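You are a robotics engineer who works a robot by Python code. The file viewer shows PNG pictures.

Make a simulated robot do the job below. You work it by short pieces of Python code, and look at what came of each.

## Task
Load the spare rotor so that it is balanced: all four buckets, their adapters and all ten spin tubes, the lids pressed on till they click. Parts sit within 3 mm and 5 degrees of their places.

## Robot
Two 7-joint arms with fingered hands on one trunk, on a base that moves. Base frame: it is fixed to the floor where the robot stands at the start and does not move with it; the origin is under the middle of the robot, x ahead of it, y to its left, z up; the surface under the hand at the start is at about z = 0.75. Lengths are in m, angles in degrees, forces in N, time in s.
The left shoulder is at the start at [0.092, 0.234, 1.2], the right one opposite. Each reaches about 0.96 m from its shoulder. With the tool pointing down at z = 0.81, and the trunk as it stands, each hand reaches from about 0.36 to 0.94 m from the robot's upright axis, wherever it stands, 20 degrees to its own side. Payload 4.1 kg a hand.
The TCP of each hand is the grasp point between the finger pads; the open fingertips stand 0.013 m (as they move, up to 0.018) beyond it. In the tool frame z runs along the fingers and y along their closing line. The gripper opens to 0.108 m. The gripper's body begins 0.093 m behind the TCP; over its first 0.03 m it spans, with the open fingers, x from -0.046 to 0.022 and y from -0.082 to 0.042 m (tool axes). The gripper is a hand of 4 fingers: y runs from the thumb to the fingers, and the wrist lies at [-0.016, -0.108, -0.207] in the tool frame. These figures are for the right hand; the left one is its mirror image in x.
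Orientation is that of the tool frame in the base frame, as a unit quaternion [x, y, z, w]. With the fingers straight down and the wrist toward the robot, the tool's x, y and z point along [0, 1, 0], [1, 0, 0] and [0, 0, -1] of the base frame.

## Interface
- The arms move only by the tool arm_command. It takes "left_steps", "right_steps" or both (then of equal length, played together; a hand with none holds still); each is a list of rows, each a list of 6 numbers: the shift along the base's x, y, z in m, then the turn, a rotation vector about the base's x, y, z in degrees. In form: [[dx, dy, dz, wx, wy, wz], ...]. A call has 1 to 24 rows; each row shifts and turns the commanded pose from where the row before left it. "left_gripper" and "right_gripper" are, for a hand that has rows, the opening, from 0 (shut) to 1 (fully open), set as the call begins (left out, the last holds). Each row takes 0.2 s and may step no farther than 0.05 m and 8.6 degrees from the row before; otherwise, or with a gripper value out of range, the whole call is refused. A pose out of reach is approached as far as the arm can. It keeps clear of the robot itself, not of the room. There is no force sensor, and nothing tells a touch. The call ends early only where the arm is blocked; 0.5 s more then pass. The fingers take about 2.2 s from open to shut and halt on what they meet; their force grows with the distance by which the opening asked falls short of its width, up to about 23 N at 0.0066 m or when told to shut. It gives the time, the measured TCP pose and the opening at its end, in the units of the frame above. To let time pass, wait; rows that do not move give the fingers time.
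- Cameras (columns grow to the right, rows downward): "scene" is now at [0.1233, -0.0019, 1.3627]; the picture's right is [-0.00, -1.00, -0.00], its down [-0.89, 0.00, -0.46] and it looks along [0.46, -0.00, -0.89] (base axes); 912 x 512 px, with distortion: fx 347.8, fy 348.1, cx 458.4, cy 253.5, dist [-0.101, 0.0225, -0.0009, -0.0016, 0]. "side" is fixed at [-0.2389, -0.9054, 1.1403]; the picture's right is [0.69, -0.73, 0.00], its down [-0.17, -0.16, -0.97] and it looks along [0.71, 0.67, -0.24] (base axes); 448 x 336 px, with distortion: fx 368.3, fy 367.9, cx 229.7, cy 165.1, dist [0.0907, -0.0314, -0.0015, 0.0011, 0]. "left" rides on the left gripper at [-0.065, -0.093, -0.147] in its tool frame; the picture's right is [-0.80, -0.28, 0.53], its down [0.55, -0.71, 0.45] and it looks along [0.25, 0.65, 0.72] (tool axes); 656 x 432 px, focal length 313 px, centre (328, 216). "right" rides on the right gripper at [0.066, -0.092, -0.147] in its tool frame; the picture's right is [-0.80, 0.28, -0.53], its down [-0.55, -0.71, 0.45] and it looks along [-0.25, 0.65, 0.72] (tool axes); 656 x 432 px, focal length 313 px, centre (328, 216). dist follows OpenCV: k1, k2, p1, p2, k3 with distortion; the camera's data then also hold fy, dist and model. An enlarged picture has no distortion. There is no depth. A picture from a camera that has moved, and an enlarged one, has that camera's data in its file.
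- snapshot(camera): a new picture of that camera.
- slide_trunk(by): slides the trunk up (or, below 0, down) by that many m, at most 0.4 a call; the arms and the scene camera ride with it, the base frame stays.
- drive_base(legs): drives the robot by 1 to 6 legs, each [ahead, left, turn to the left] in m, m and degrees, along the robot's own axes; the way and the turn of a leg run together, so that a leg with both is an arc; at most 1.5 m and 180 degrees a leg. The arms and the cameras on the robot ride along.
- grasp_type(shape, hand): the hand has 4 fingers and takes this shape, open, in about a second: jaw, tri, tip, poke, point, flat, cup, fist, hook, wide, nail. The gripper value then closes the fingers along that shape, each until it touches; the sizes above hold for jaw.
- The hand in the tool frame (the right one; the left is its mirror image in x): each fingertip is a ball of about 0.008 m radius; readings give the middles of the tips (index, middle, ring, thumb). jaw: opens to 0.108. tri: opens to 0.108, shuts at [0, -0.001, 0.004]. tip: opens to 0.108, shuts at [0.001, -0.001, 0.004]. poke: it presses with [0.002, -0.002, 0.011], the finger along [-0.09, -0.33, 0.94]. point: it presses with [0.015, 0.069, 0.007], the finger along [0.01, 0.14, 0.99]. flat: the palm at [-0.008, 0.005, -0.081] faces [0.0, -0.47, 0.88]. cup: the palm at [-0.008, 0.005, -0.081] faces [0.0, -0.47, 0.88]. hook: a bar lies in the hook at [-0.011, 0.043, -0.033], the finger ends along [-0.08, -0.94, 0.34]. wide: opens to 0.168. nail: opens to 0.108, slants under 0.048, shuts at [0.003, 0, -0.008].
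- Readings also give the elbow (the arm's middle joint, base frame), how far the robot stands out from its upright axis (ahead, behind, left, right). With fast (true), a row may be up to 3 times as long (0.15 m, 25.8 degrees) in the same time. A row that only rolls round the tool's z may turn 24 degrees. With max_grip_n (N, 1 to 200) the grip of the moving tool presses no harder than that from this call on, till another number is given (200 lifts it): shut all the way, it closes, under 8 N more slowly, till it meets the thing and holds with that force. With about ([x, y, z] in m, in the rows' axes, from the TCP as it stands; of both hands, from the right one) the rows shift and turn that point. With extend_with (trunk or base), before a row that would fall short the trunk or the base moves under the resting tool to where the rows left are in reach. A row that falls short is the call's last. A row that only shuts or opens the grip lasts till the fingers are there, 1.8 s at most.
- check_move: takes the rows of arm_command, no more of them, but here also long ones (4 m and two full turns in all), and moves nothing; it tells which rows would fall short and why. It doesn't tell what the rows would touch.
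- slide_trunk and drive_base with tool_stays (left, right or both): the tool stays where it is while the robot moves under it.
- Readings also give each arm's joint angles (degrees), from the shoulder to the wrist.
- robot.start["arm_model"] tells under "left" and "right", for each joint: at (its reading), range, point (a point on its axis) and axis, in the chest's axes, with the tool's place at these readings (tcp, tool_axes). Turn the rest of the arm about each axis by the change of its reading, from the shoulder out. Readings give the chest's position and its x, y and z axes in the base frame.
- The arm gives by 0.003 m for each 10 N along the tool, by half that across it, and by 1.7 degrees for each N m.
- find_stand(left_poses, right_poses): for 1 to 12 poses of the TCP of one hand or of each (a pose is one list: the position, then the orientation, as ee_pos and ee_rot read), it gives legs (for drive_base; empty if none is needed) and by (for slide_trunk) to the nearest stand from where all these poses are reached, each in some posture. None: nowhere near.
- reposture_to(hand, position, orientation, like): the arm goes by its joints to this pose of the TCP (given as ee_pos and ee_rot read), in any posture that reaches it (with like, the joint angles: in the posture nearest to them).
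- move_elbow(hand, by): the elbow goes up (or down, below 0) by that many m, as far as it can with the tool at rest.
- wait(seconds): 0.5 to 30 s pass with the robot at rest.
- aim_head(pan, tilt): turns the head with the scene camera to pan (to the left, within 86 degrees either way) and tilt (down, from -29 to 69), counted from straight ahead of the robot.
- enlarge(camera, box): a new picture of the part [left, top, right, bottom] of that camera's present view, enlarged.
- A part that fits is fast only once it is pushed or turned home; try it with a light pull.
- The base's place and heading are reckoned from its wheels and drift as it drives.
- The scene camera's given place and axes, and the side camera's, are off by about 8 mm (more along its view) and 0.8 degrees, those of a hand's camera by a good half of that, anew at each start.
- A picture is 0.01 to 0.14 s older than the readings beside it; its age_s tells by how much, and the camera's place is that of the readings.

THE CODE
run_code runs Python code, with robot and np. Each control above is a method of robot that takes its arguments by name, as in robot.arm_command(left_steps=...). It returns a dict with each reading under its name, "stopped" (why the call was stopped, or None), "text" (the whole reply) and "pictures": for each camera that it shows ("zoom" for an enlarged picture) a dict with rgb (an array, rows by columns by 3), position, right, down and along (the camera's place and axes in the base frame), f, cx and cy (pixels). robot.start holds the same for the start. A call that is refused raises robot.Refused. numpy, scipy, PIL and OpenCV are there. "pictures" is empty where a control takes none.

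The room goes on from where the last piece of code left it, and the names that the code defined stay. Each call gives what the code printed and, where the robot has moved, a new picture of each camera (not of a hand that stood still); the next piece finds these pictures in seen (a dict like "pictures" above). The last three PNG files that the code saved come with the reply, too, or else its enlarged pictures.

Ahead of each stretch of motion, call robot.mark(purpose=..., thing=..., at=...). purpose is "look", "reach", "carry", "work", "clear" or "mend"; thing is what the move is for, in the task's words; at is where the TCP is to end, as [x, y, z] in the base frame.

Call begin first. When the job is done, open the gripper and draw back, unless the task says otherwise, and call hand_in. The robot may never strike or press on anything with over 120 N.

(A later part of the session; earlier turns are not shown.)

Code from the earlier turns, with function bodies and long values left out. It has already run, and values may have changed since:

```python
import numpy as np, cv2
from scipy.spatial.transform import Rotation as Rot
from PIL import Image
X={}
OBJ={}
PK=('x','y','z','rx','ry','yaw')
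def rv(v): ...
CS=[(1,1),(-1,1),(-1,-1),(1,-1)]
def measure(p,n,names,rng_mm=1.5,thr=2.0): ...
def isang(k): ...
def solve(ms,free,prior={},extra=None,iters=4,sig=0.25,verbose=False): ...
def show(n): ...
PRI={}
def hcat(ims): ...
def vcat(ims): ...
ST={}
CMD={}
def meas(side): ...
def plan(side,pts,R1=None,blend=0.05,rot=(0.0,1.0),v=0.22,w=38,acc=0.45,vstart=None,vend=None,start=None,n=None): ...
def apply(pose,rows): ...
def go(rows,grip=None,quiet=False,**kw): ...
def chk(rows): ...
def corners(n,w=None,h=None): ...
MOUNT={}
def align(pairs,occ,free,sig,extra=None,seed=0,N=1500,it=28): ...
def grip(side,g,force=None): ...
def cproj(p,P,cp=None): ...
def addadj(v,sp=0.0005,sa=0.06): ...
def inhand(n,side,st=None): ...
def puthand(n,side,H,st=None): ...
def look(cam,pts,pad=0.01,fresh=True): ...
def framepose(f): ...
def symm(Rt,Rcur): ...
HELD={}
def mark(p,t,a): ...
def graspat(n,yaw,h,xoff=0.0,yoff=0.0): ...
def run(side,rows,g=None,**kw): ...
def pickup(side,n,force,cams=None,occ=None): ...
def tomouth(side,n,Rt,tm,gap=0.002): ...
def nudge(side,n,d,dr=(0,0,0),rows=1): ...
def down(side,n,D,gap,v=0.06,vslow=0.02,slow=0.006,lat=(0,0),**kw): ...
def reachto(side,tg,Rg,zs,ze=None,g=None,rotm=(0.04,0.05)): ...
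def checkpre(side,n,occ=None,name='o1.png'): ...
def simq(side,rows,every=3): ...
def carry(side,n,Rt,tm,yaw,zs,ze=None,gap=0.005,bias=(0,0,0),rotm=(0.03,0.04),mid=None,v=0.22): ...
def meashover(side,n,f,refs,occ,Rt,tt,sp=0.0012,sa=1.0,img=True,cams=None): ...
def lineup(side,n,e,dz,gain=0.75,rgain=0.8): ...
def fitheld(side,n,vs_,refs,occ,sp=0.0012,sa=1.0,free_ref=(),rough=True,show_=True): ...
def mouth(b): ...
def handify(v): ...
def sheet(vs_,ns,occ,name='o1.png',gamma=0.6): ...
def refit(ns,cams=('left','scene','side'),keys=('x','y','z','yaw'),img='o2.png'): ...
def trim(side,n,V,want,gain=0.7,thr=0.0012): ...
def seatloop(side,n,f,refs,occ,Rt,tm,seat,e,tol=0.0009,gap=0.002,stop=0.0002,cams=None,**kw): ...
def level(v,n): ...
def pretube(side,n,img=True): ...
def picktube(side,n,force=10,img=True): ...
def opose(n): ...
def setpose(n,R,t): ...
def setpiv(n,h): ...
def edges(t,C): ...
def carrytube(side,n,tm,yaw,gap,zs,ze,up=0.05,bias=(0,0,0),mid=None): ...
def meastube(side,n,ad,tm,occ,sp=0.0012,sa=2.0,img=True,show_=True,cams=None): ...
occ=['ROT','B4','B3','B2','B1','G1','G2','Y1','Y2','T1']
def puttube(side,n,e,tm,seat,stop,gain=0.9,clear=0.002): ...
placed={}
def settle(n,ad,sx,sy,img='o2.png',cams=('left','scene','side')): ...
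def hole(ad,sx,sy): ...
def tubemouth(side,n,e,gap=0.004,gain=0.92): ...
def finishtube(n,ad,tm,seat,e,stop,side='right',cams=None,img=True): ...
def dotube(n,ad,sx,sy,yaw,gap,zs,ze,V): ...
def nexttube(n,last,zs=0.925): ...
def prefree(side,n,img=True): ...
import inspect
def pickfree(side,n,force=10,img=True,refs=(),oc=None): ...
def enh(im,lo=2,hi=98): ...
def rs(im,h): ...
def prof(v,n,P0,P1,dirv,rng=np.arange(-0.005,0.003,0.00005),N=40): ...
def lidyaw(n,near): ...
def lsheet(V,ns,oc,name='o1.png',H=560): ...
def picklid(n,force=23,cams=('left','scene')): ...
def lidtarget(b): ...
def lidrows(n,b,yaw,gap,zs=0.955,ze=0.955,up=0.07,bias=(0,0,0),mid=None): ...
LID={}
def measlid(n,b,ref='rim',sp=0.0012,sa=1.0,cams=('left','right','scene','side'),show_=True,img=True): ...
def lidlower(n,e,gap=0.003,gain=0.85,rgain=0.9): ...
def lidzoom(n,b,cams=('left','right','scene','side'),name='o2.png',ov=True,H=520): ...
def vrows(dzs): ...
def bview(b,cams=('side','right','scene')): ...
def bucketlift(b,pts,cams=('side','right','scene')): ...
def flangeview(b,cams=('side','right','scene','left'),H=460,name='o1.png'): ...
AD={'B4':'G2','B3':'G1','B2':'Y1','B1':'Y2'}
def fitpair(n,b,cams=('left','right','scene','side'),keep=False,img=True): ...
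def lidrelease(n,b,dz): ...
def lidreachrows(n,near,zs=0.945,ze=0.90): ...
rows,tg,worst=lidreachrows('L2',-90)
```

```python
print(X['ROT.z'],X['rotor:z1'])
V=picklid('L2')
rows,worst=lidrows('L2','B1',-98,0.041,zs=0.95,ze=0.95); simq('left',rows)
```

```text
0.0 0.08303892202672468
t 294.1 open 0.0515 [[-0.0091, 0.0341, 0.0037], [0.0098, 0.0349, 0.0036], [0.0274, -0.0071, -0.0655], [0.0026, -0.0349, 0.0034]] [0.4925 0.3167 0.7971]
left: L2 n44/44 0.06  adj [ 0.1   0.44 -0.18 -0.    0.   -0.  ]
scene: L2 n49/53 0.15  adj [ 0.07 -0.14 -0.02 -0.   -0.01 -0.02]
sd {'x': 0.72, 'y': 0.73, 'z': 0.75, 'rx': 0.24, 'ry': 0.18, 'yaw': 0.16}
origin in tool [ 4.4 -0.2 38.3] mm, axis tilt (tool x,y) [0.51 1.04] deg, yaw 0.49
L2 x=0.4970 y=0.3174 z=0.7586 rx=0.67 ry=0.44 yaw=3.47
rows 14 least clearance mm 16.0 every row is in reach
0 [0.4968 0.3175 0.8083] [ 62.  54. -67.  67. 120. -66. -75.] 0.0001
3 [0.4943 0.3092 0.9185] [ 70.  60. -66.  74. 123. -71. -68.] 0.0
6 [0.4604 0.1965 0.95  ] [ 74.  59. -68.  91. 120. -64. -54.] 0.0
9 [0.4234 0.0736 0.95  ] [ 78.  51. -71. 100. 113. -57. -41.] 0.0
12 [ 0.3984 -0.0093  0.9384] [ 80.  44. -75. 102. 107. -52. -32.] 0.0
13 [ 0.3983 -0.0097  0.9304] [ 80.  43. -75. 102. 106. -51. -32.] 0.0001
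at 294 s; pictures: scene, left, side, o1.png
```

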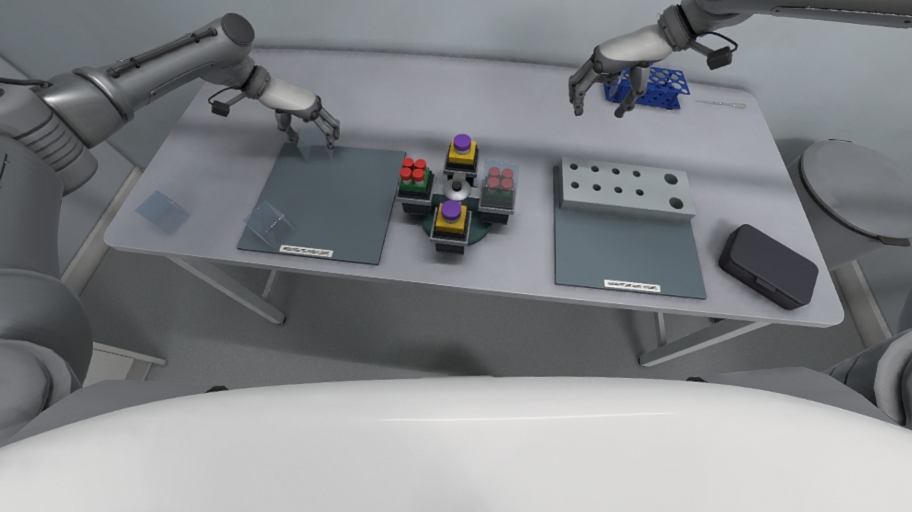

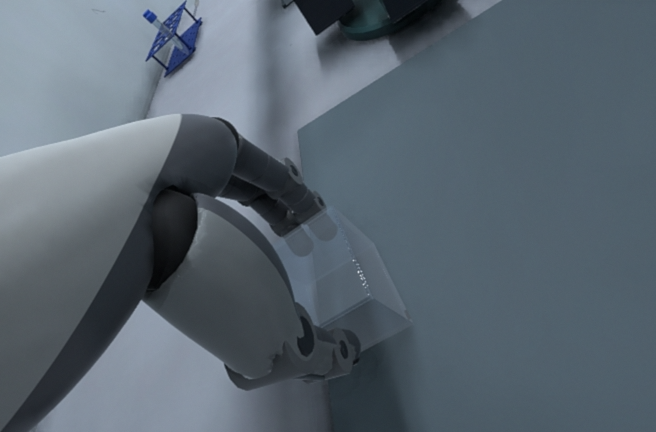

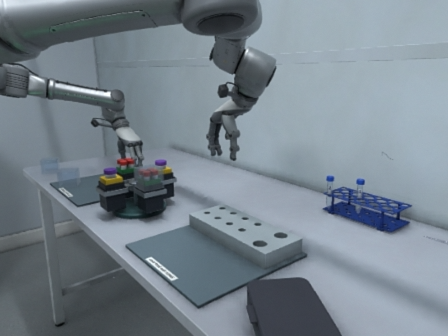

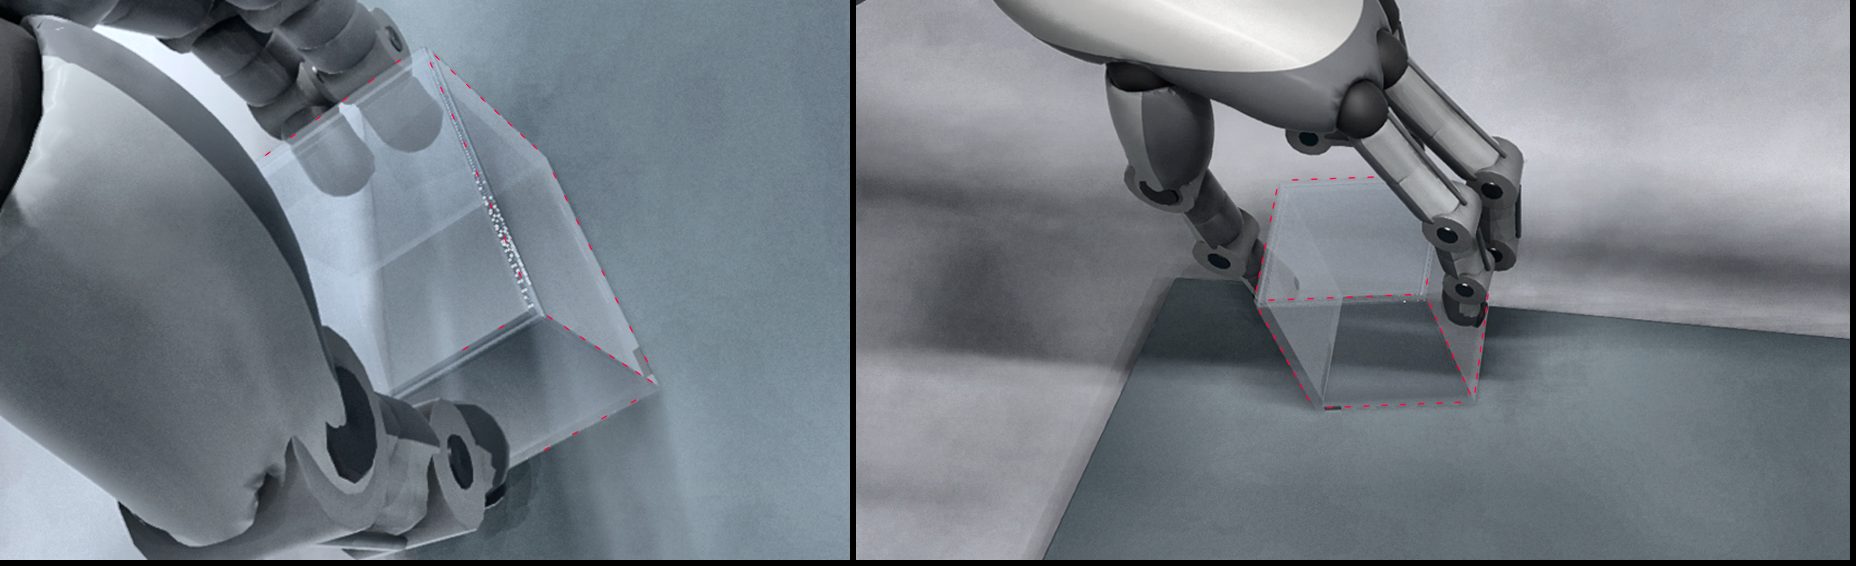

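```python
rows,worst=lidrows('L2','B1',-98,0.021,zs=0.95,ze=0.955)
if worst>0.002:
    Rt,tm,seat=lidtarget('B1')
    mark('carry','second lid onto the far bucket',seat+[0,0,HELD['left'][1][2]])
    run('left',rows); print(ST['left_fingertips']); puthand('L2','left',HELD['left'])
    V,e=measlid('L2','B1',sp=0.0015)
```

```text
rows 15 least clearance mm 12.1 every row is in reach
left t 298.3 pos [ 0.3985 -0.0069  0.9114] yaw -98.3 err mm [0.2 2.8 1. ] deg [-0.3   0.11  0.14] open 0.0491 q [77.7, 42.7, -75.9, 101.8, 104.3, -49.6, -32.4] elbow [0.241, 0.3919, 1.1768] chest [-0.1923, -0.0013, 1.1858]
[[-0.0091, 0.0341, 0.0037], [0.0098, 0.0349, 0.0036], [0.0273, -0.005, -0.0707], [0.0026, -0.0349, 0.0034]]
offset from target (base axes) mm [ 0.21  1.97 20.81] turn deg [-0.05 -0.32 -0.34]
origin in tool [ 4.5  0.3 39.5] mm, axis tilt (tool x,y) [0.11 1.35] deg, yaw -0.00
at 298 s; pictures: scene, left, side, o1.png
```

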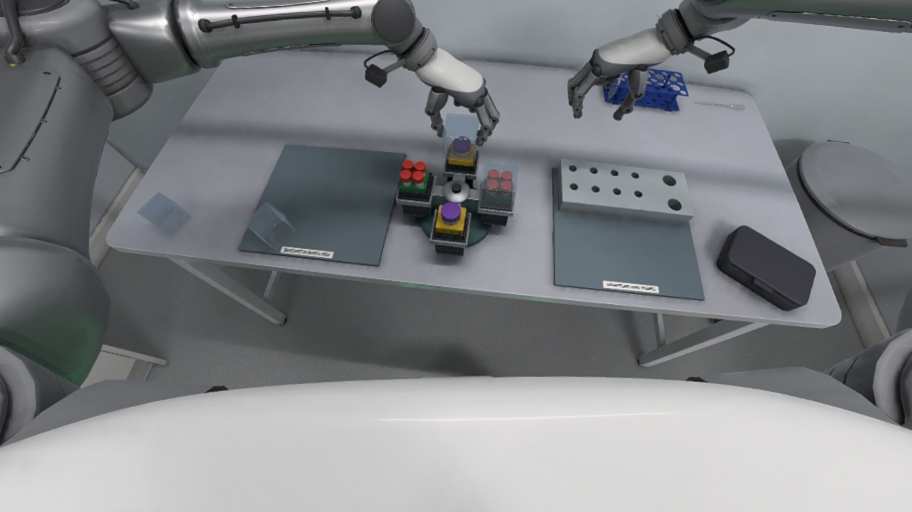

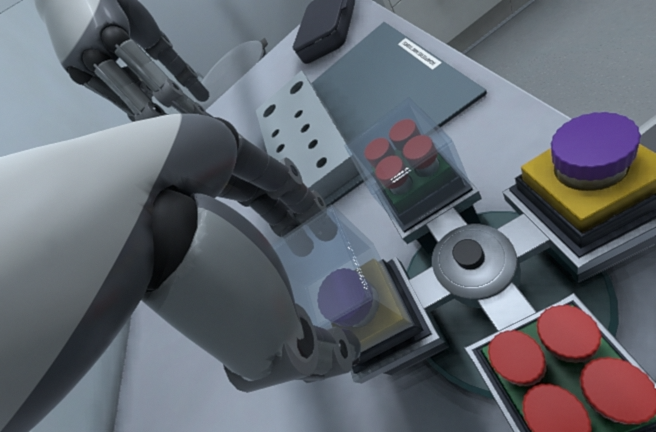

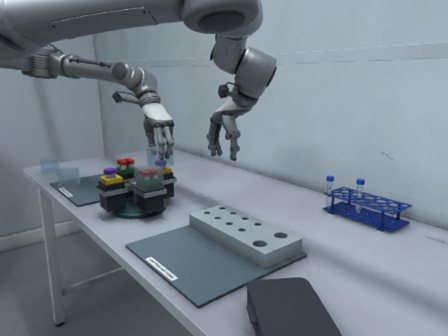

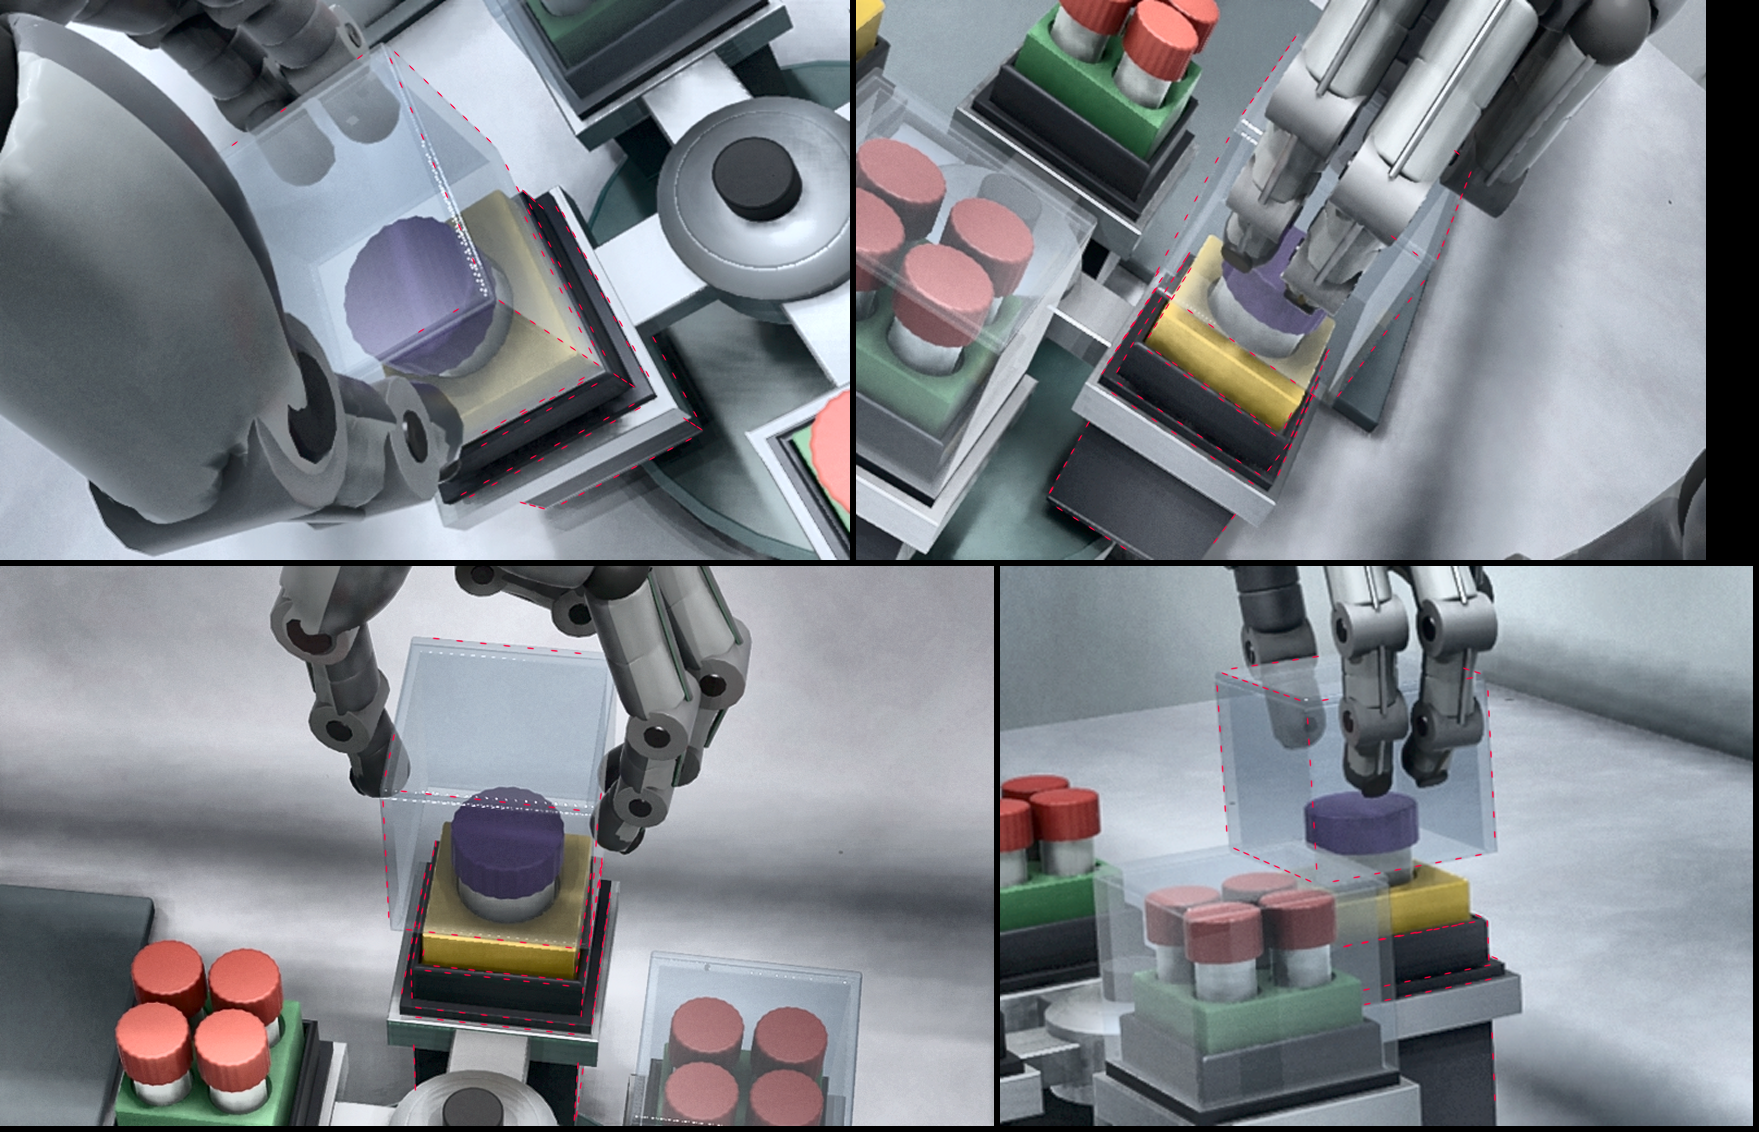

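```python
lidlower('L2',e,gap=0.003,gain=0.72,rgain=0.7)
V,e=measlid('L2','B1',sp=0.0009,sa=0.5)
```

```text
left t 299.6 pos [ 0.3984 -0.0115  0.8932] yaw -98.3 err mm [ 0.1 -0.4  0.6] deg [-0.29 -0.12 -0.1 ] open 0.0491 q [76.4, 41.7, -76.7, 101.1, 102.8, -48.7, -32.7] elbow [0.2422, 0.3857, 1.1654] chest [-0.1923, -0.0014, 1.1858]
[[-0.0101, 0.0334, 0.0038], [0.0087, 0.0349, 0.0038], [0.0273, -0.005, -0.0707], [0.0026, -0.0349, 0.0034]]
offset from target (base axes) mm [-0.59 -0.47  2.26] turn deg [ 0.29 -0.81 -0.85]
origin in tool [ 3.5 -1.7 39.8] mm, axis tilt (tool x,y) [-0.32  1.75] deg, yaw -0.52
at 300 s; pictures: scene, left, side, o1.png
```

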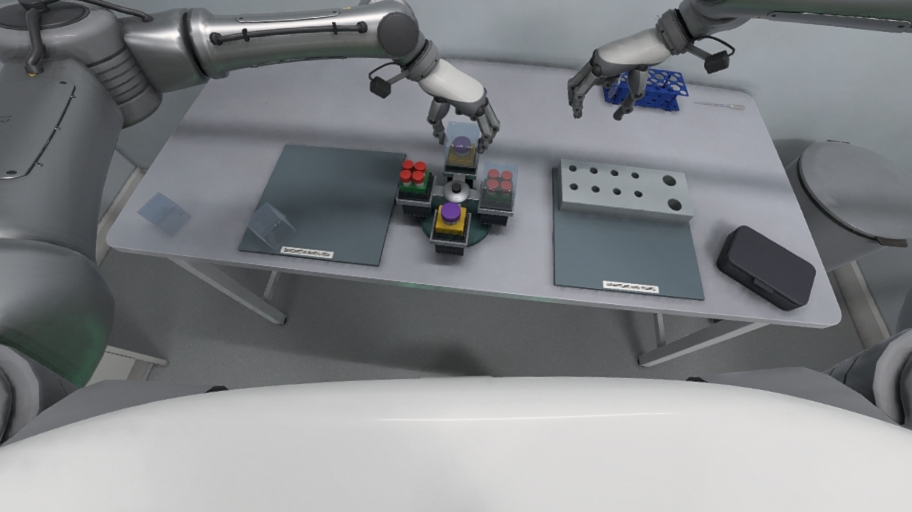

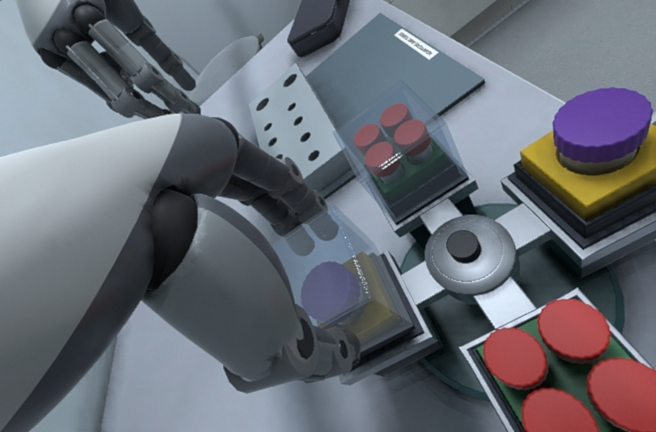

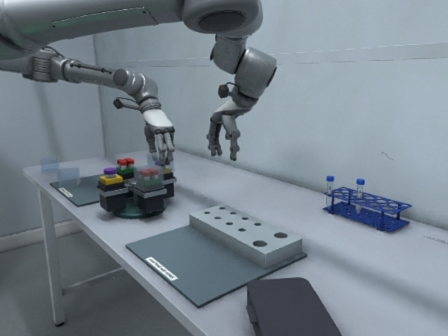

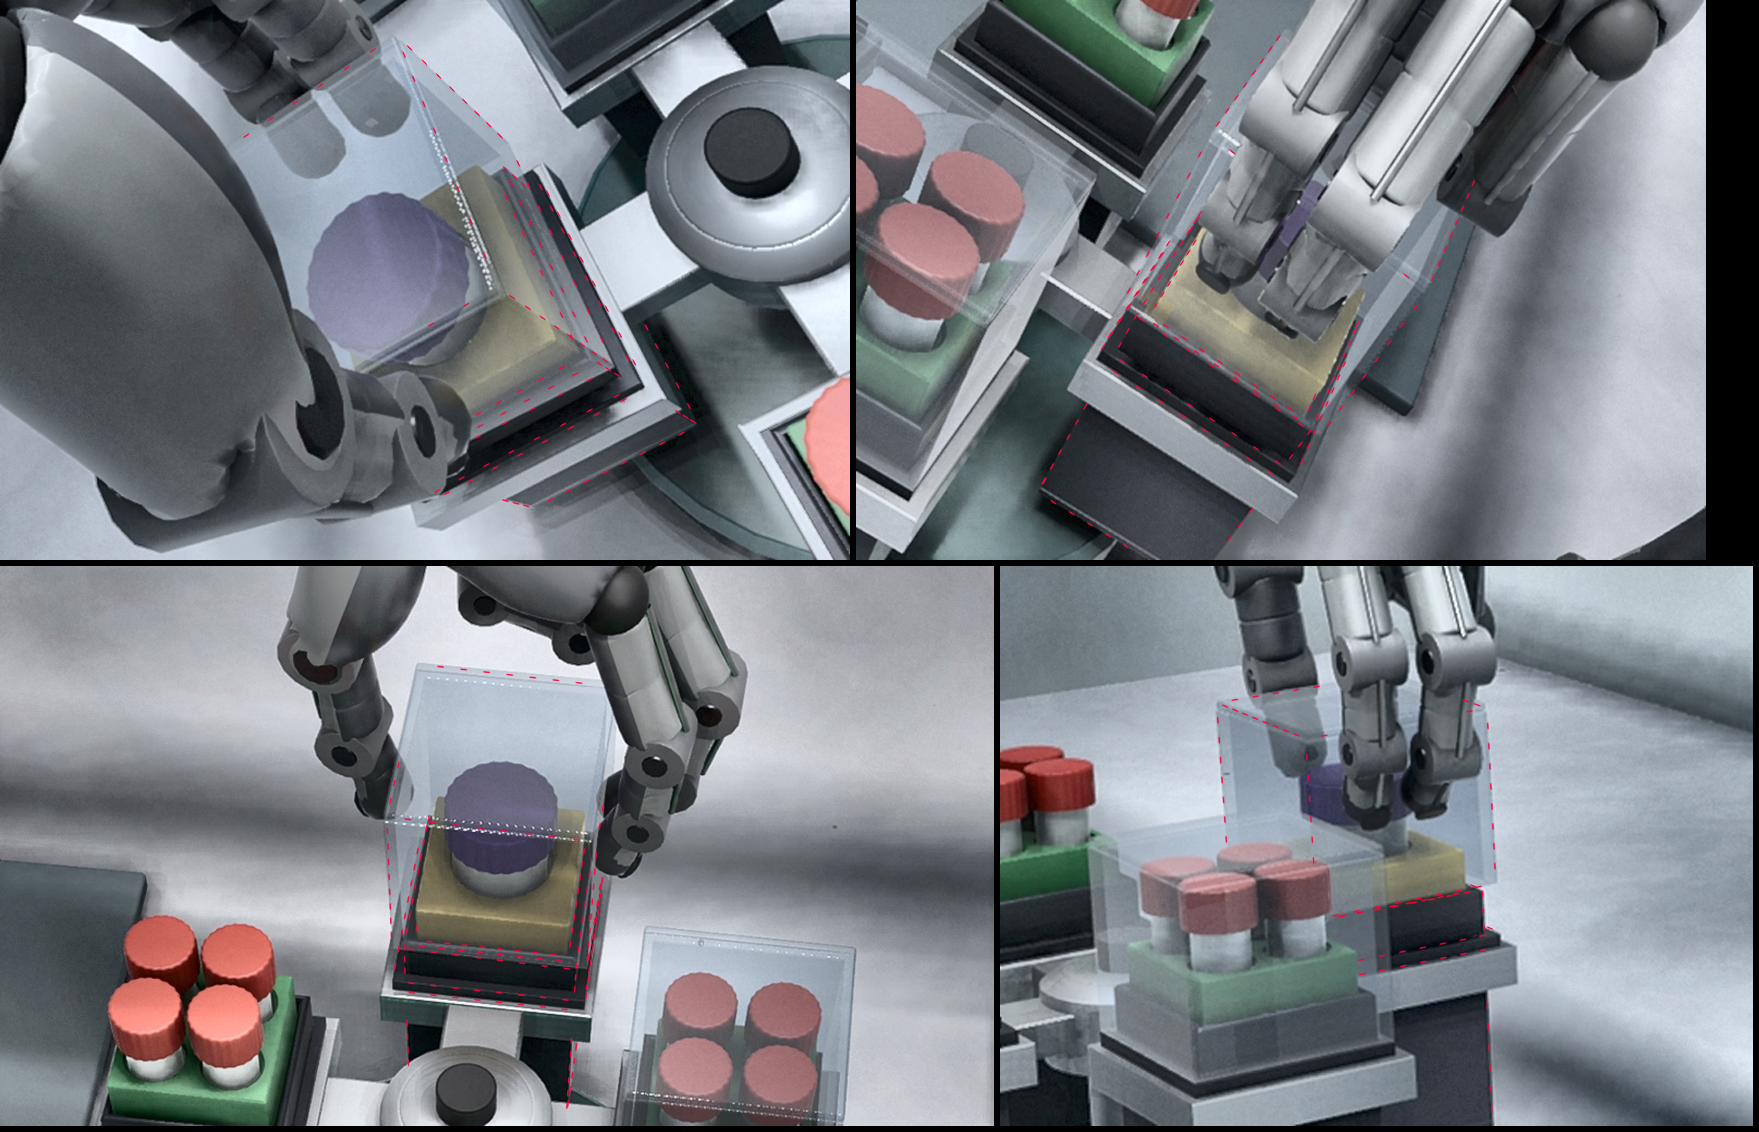

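```python
def lidseat(n,b,e,gain=0.7,rgain=0.8):
    side='left'; d,a=e; HELD[side]=inhand(n,side); R0,t0=opose(n); pm=meas(side)[0]; Rt,tm,seat=lidtarget(b)
    dr=-a*rgain; dr[np.abs(dr)<0.2]=0; D=rv(dr); lat=np.r_[-d[:2]*gain,0]; lat[np.abs(lat)<0.0002]=0; sh=lat+D@(pm-t0)-(pm-t0)
    tot=t0[2]-seat[2]; d1=max(d[2]-0.0014,0.0003); rest=tot-d1
    rows=np.vstack([np.r_[sh+[0,0,-d1],dr],vrows(-rest*np.array([0.1,0.2,0.28,0.26,0.16]))])
    go({side:rows}); print(ST['left_fingertips']); setpose(n,D@R0,t0+lat-[0,0,tot])
    return measlid(n,b,ref='seat',sp=0.001,sa=0.5)
V,e=lidseat('L2','B1',e)
```

```text
left t 301.5 pos [ 0.3983 -0.0101  0.8789] yaw -97.3 err mm [-0.9  0.6  1.8] deg [ 0.1  -0.08  0.14] open 0.0489 q [75.3, 40.8, -77.1, 99.9, 102.3, -48.3, -32.7] elbow [0.2434, 0.3818, 1.1556] chest [-0.1925, -0.0013, 1.1858]
[[-0.0101, 0.0334, 0.0038], [0.0087, 0.0349, 0.0038], [0.0273, -0.005, -0.0707], [0.0026, -0.0349, 0.0034]]
offset from target (base axes) mm [-0.8  -0.33  0.23] turn deg [-0.97  0.77  0.03]
origin in tool [ 4.1 -0.4 40.9] mm, axis tilt (tool x,y) [0.38 0.22] deg, yaw -0.55
at 301 s; pictures: scene, left, side, o1.png
```

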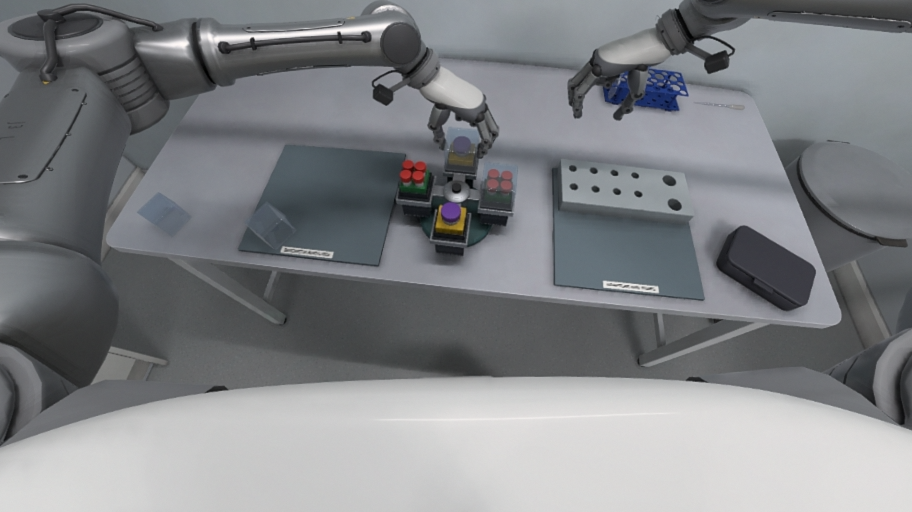

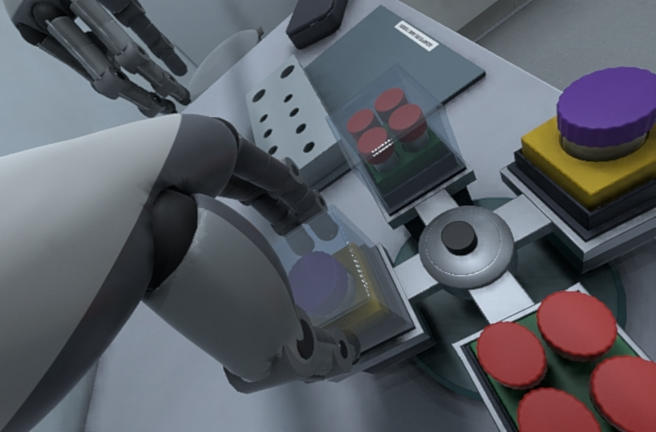

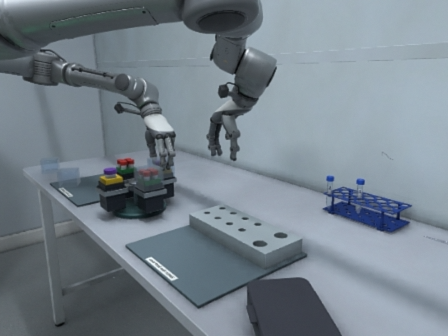

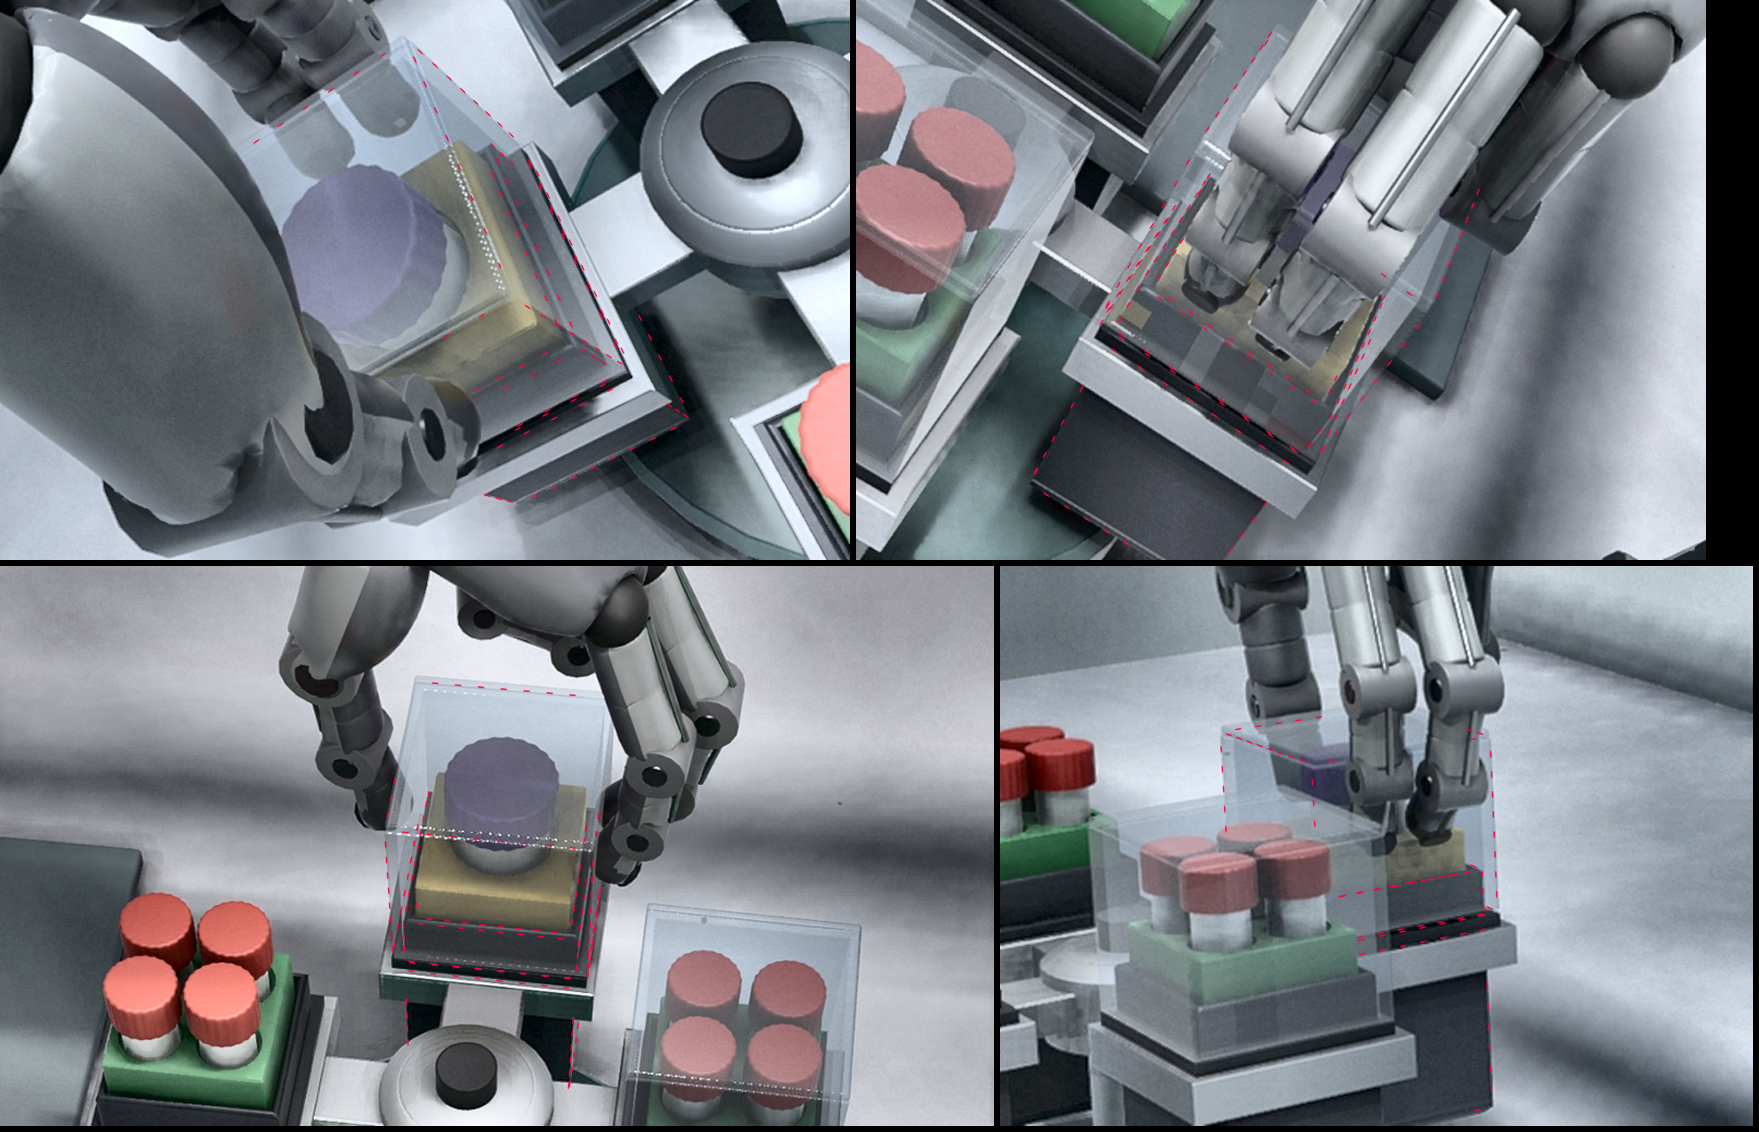

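```python
def lidpress(n,b,what,D=0.0102):
    mark('work','press the %s lid home'%what,meas('left')[0]-[0,0,0.001])
    r=go({'left':vrows(list(-D*np.array([0.3,0.28,0.24,0.18]))+[0])}); print(ST['left_fingertips'],r['stopped'])
    X[n+'.z']-=0.0007
    return fitpair(n,b)
W=lidpress('L2','B1','second')
```

```text
left t 303.0 pos [ 0.3979 -0.0105  0.8754] yaw -97.2 err mm [-1.3  0.2  8.5] deg [ 0.08 -0.42  0.26] open 0.0504 q [75.0, 40.5, -77.1, 99.5, 101.8, -48.2, -32.8] elbow [0.2435, 0.3835, 1.1513] chest [-0.1936, -0.0006, 1.1857]
[[-0.0101, 0.0334, 0.0038], [0.0089, 0.0339, 0.0042], [0.0273, -0.005, -0.0707], [0.0023, -0.0348, 0.002]] None
lid on bucket mm [-0.18 -0.43 -0.44] deg [-0.93 -0.03  0.01] | flange corners over frame mm [749.8 749.9 749.9 749.8] bucket tilt [-0.   0.1  0. ]
at 303 s; pictures: scene, side, o1.png
```

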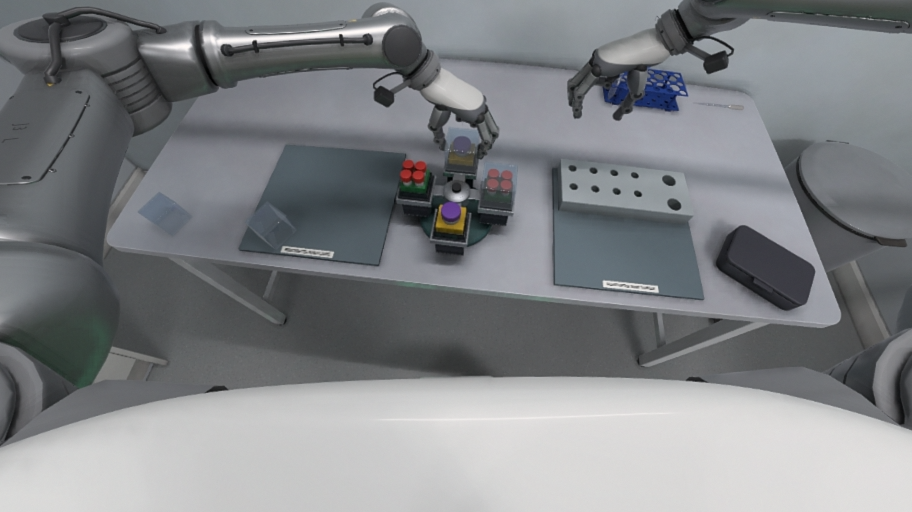

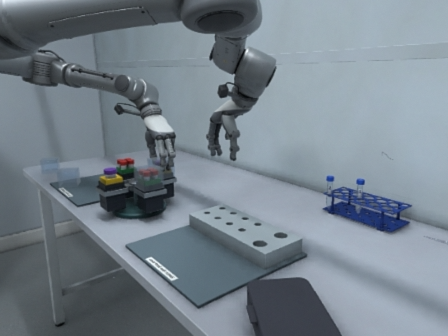

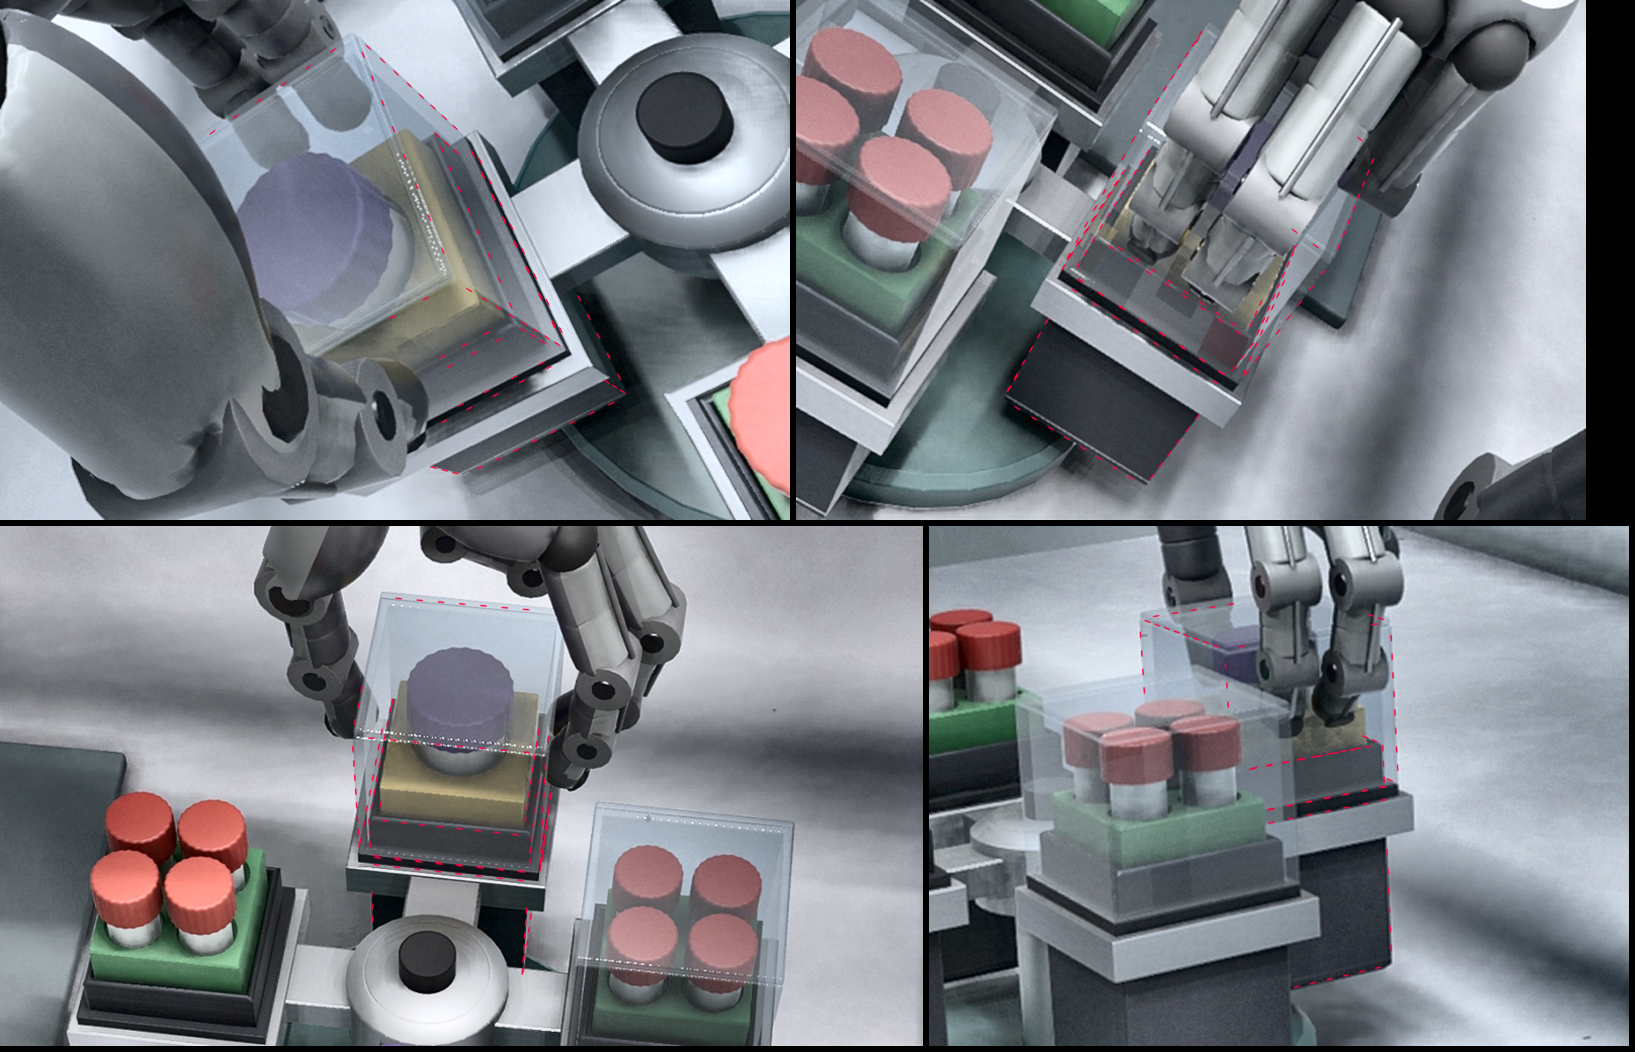

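```python
def lidpull(n,b,what,extra=0.004):
    lag=meas('left')[0][2]-CMD['left'][0][2]; tot=lag+extra
    bp,W0=bview(b)
    mark('work','light pull on the %s lid to check that it holds'%what,meas('left')[0]+[0,0,0.002])
    r=go({'left':vrows(tot*np.array([0.32,0.32,0.22,0.14]))}); print(ST['left_fingertips'],r['stopped'])
    X[n+'.z']+=0.0015; X[b+'.z']+=0.0015
    W=fitpair(n,b); X[b+'.z']-=0.0015
    W1=[look(c,bp,0.002) for c in ('side','right','scene')]
    Image.fromarray(vcat([hcat([rs((255*(w['rgb']/255.)**0.6).astype(np.uint8),400) for w in Wx]) for Wx in (W0,W1)])).save('o2.png')
lidpull('L2','B1','second')
```

```text
left t 304.3 pos [ 0.3974 -0.0115  0.8781] yaw -97.3 err mm [-1.8 -0.8 -1.3] deg [-0.01 -0.07  0.14] open 0.0495 q [75.0, 41.1, -76.8, 100.5, 101.7, -48.3, -32.2] elbow [0.244, 0.3854, 1.1549] chest [-0.1915, -0.0009, 1.1842]
[[-0.0101, 0.0334, 0.0038], [0.0089, 0.0339, 0.0042], [0.0273, -0.005, -0.0707], [0.0031, -0.0359, 0.0037]] None
lid on bucket mm [-0.64  0.14 -0.78] deg [-0.29  0.71  0.3 ] | flange corners over frame mm [752.1 750.1 750.9 752.9] bucket tilt [-0.97 -1.79  0.  ]
at 304 s; pictures: scene, side, o1.png, o2.png
```

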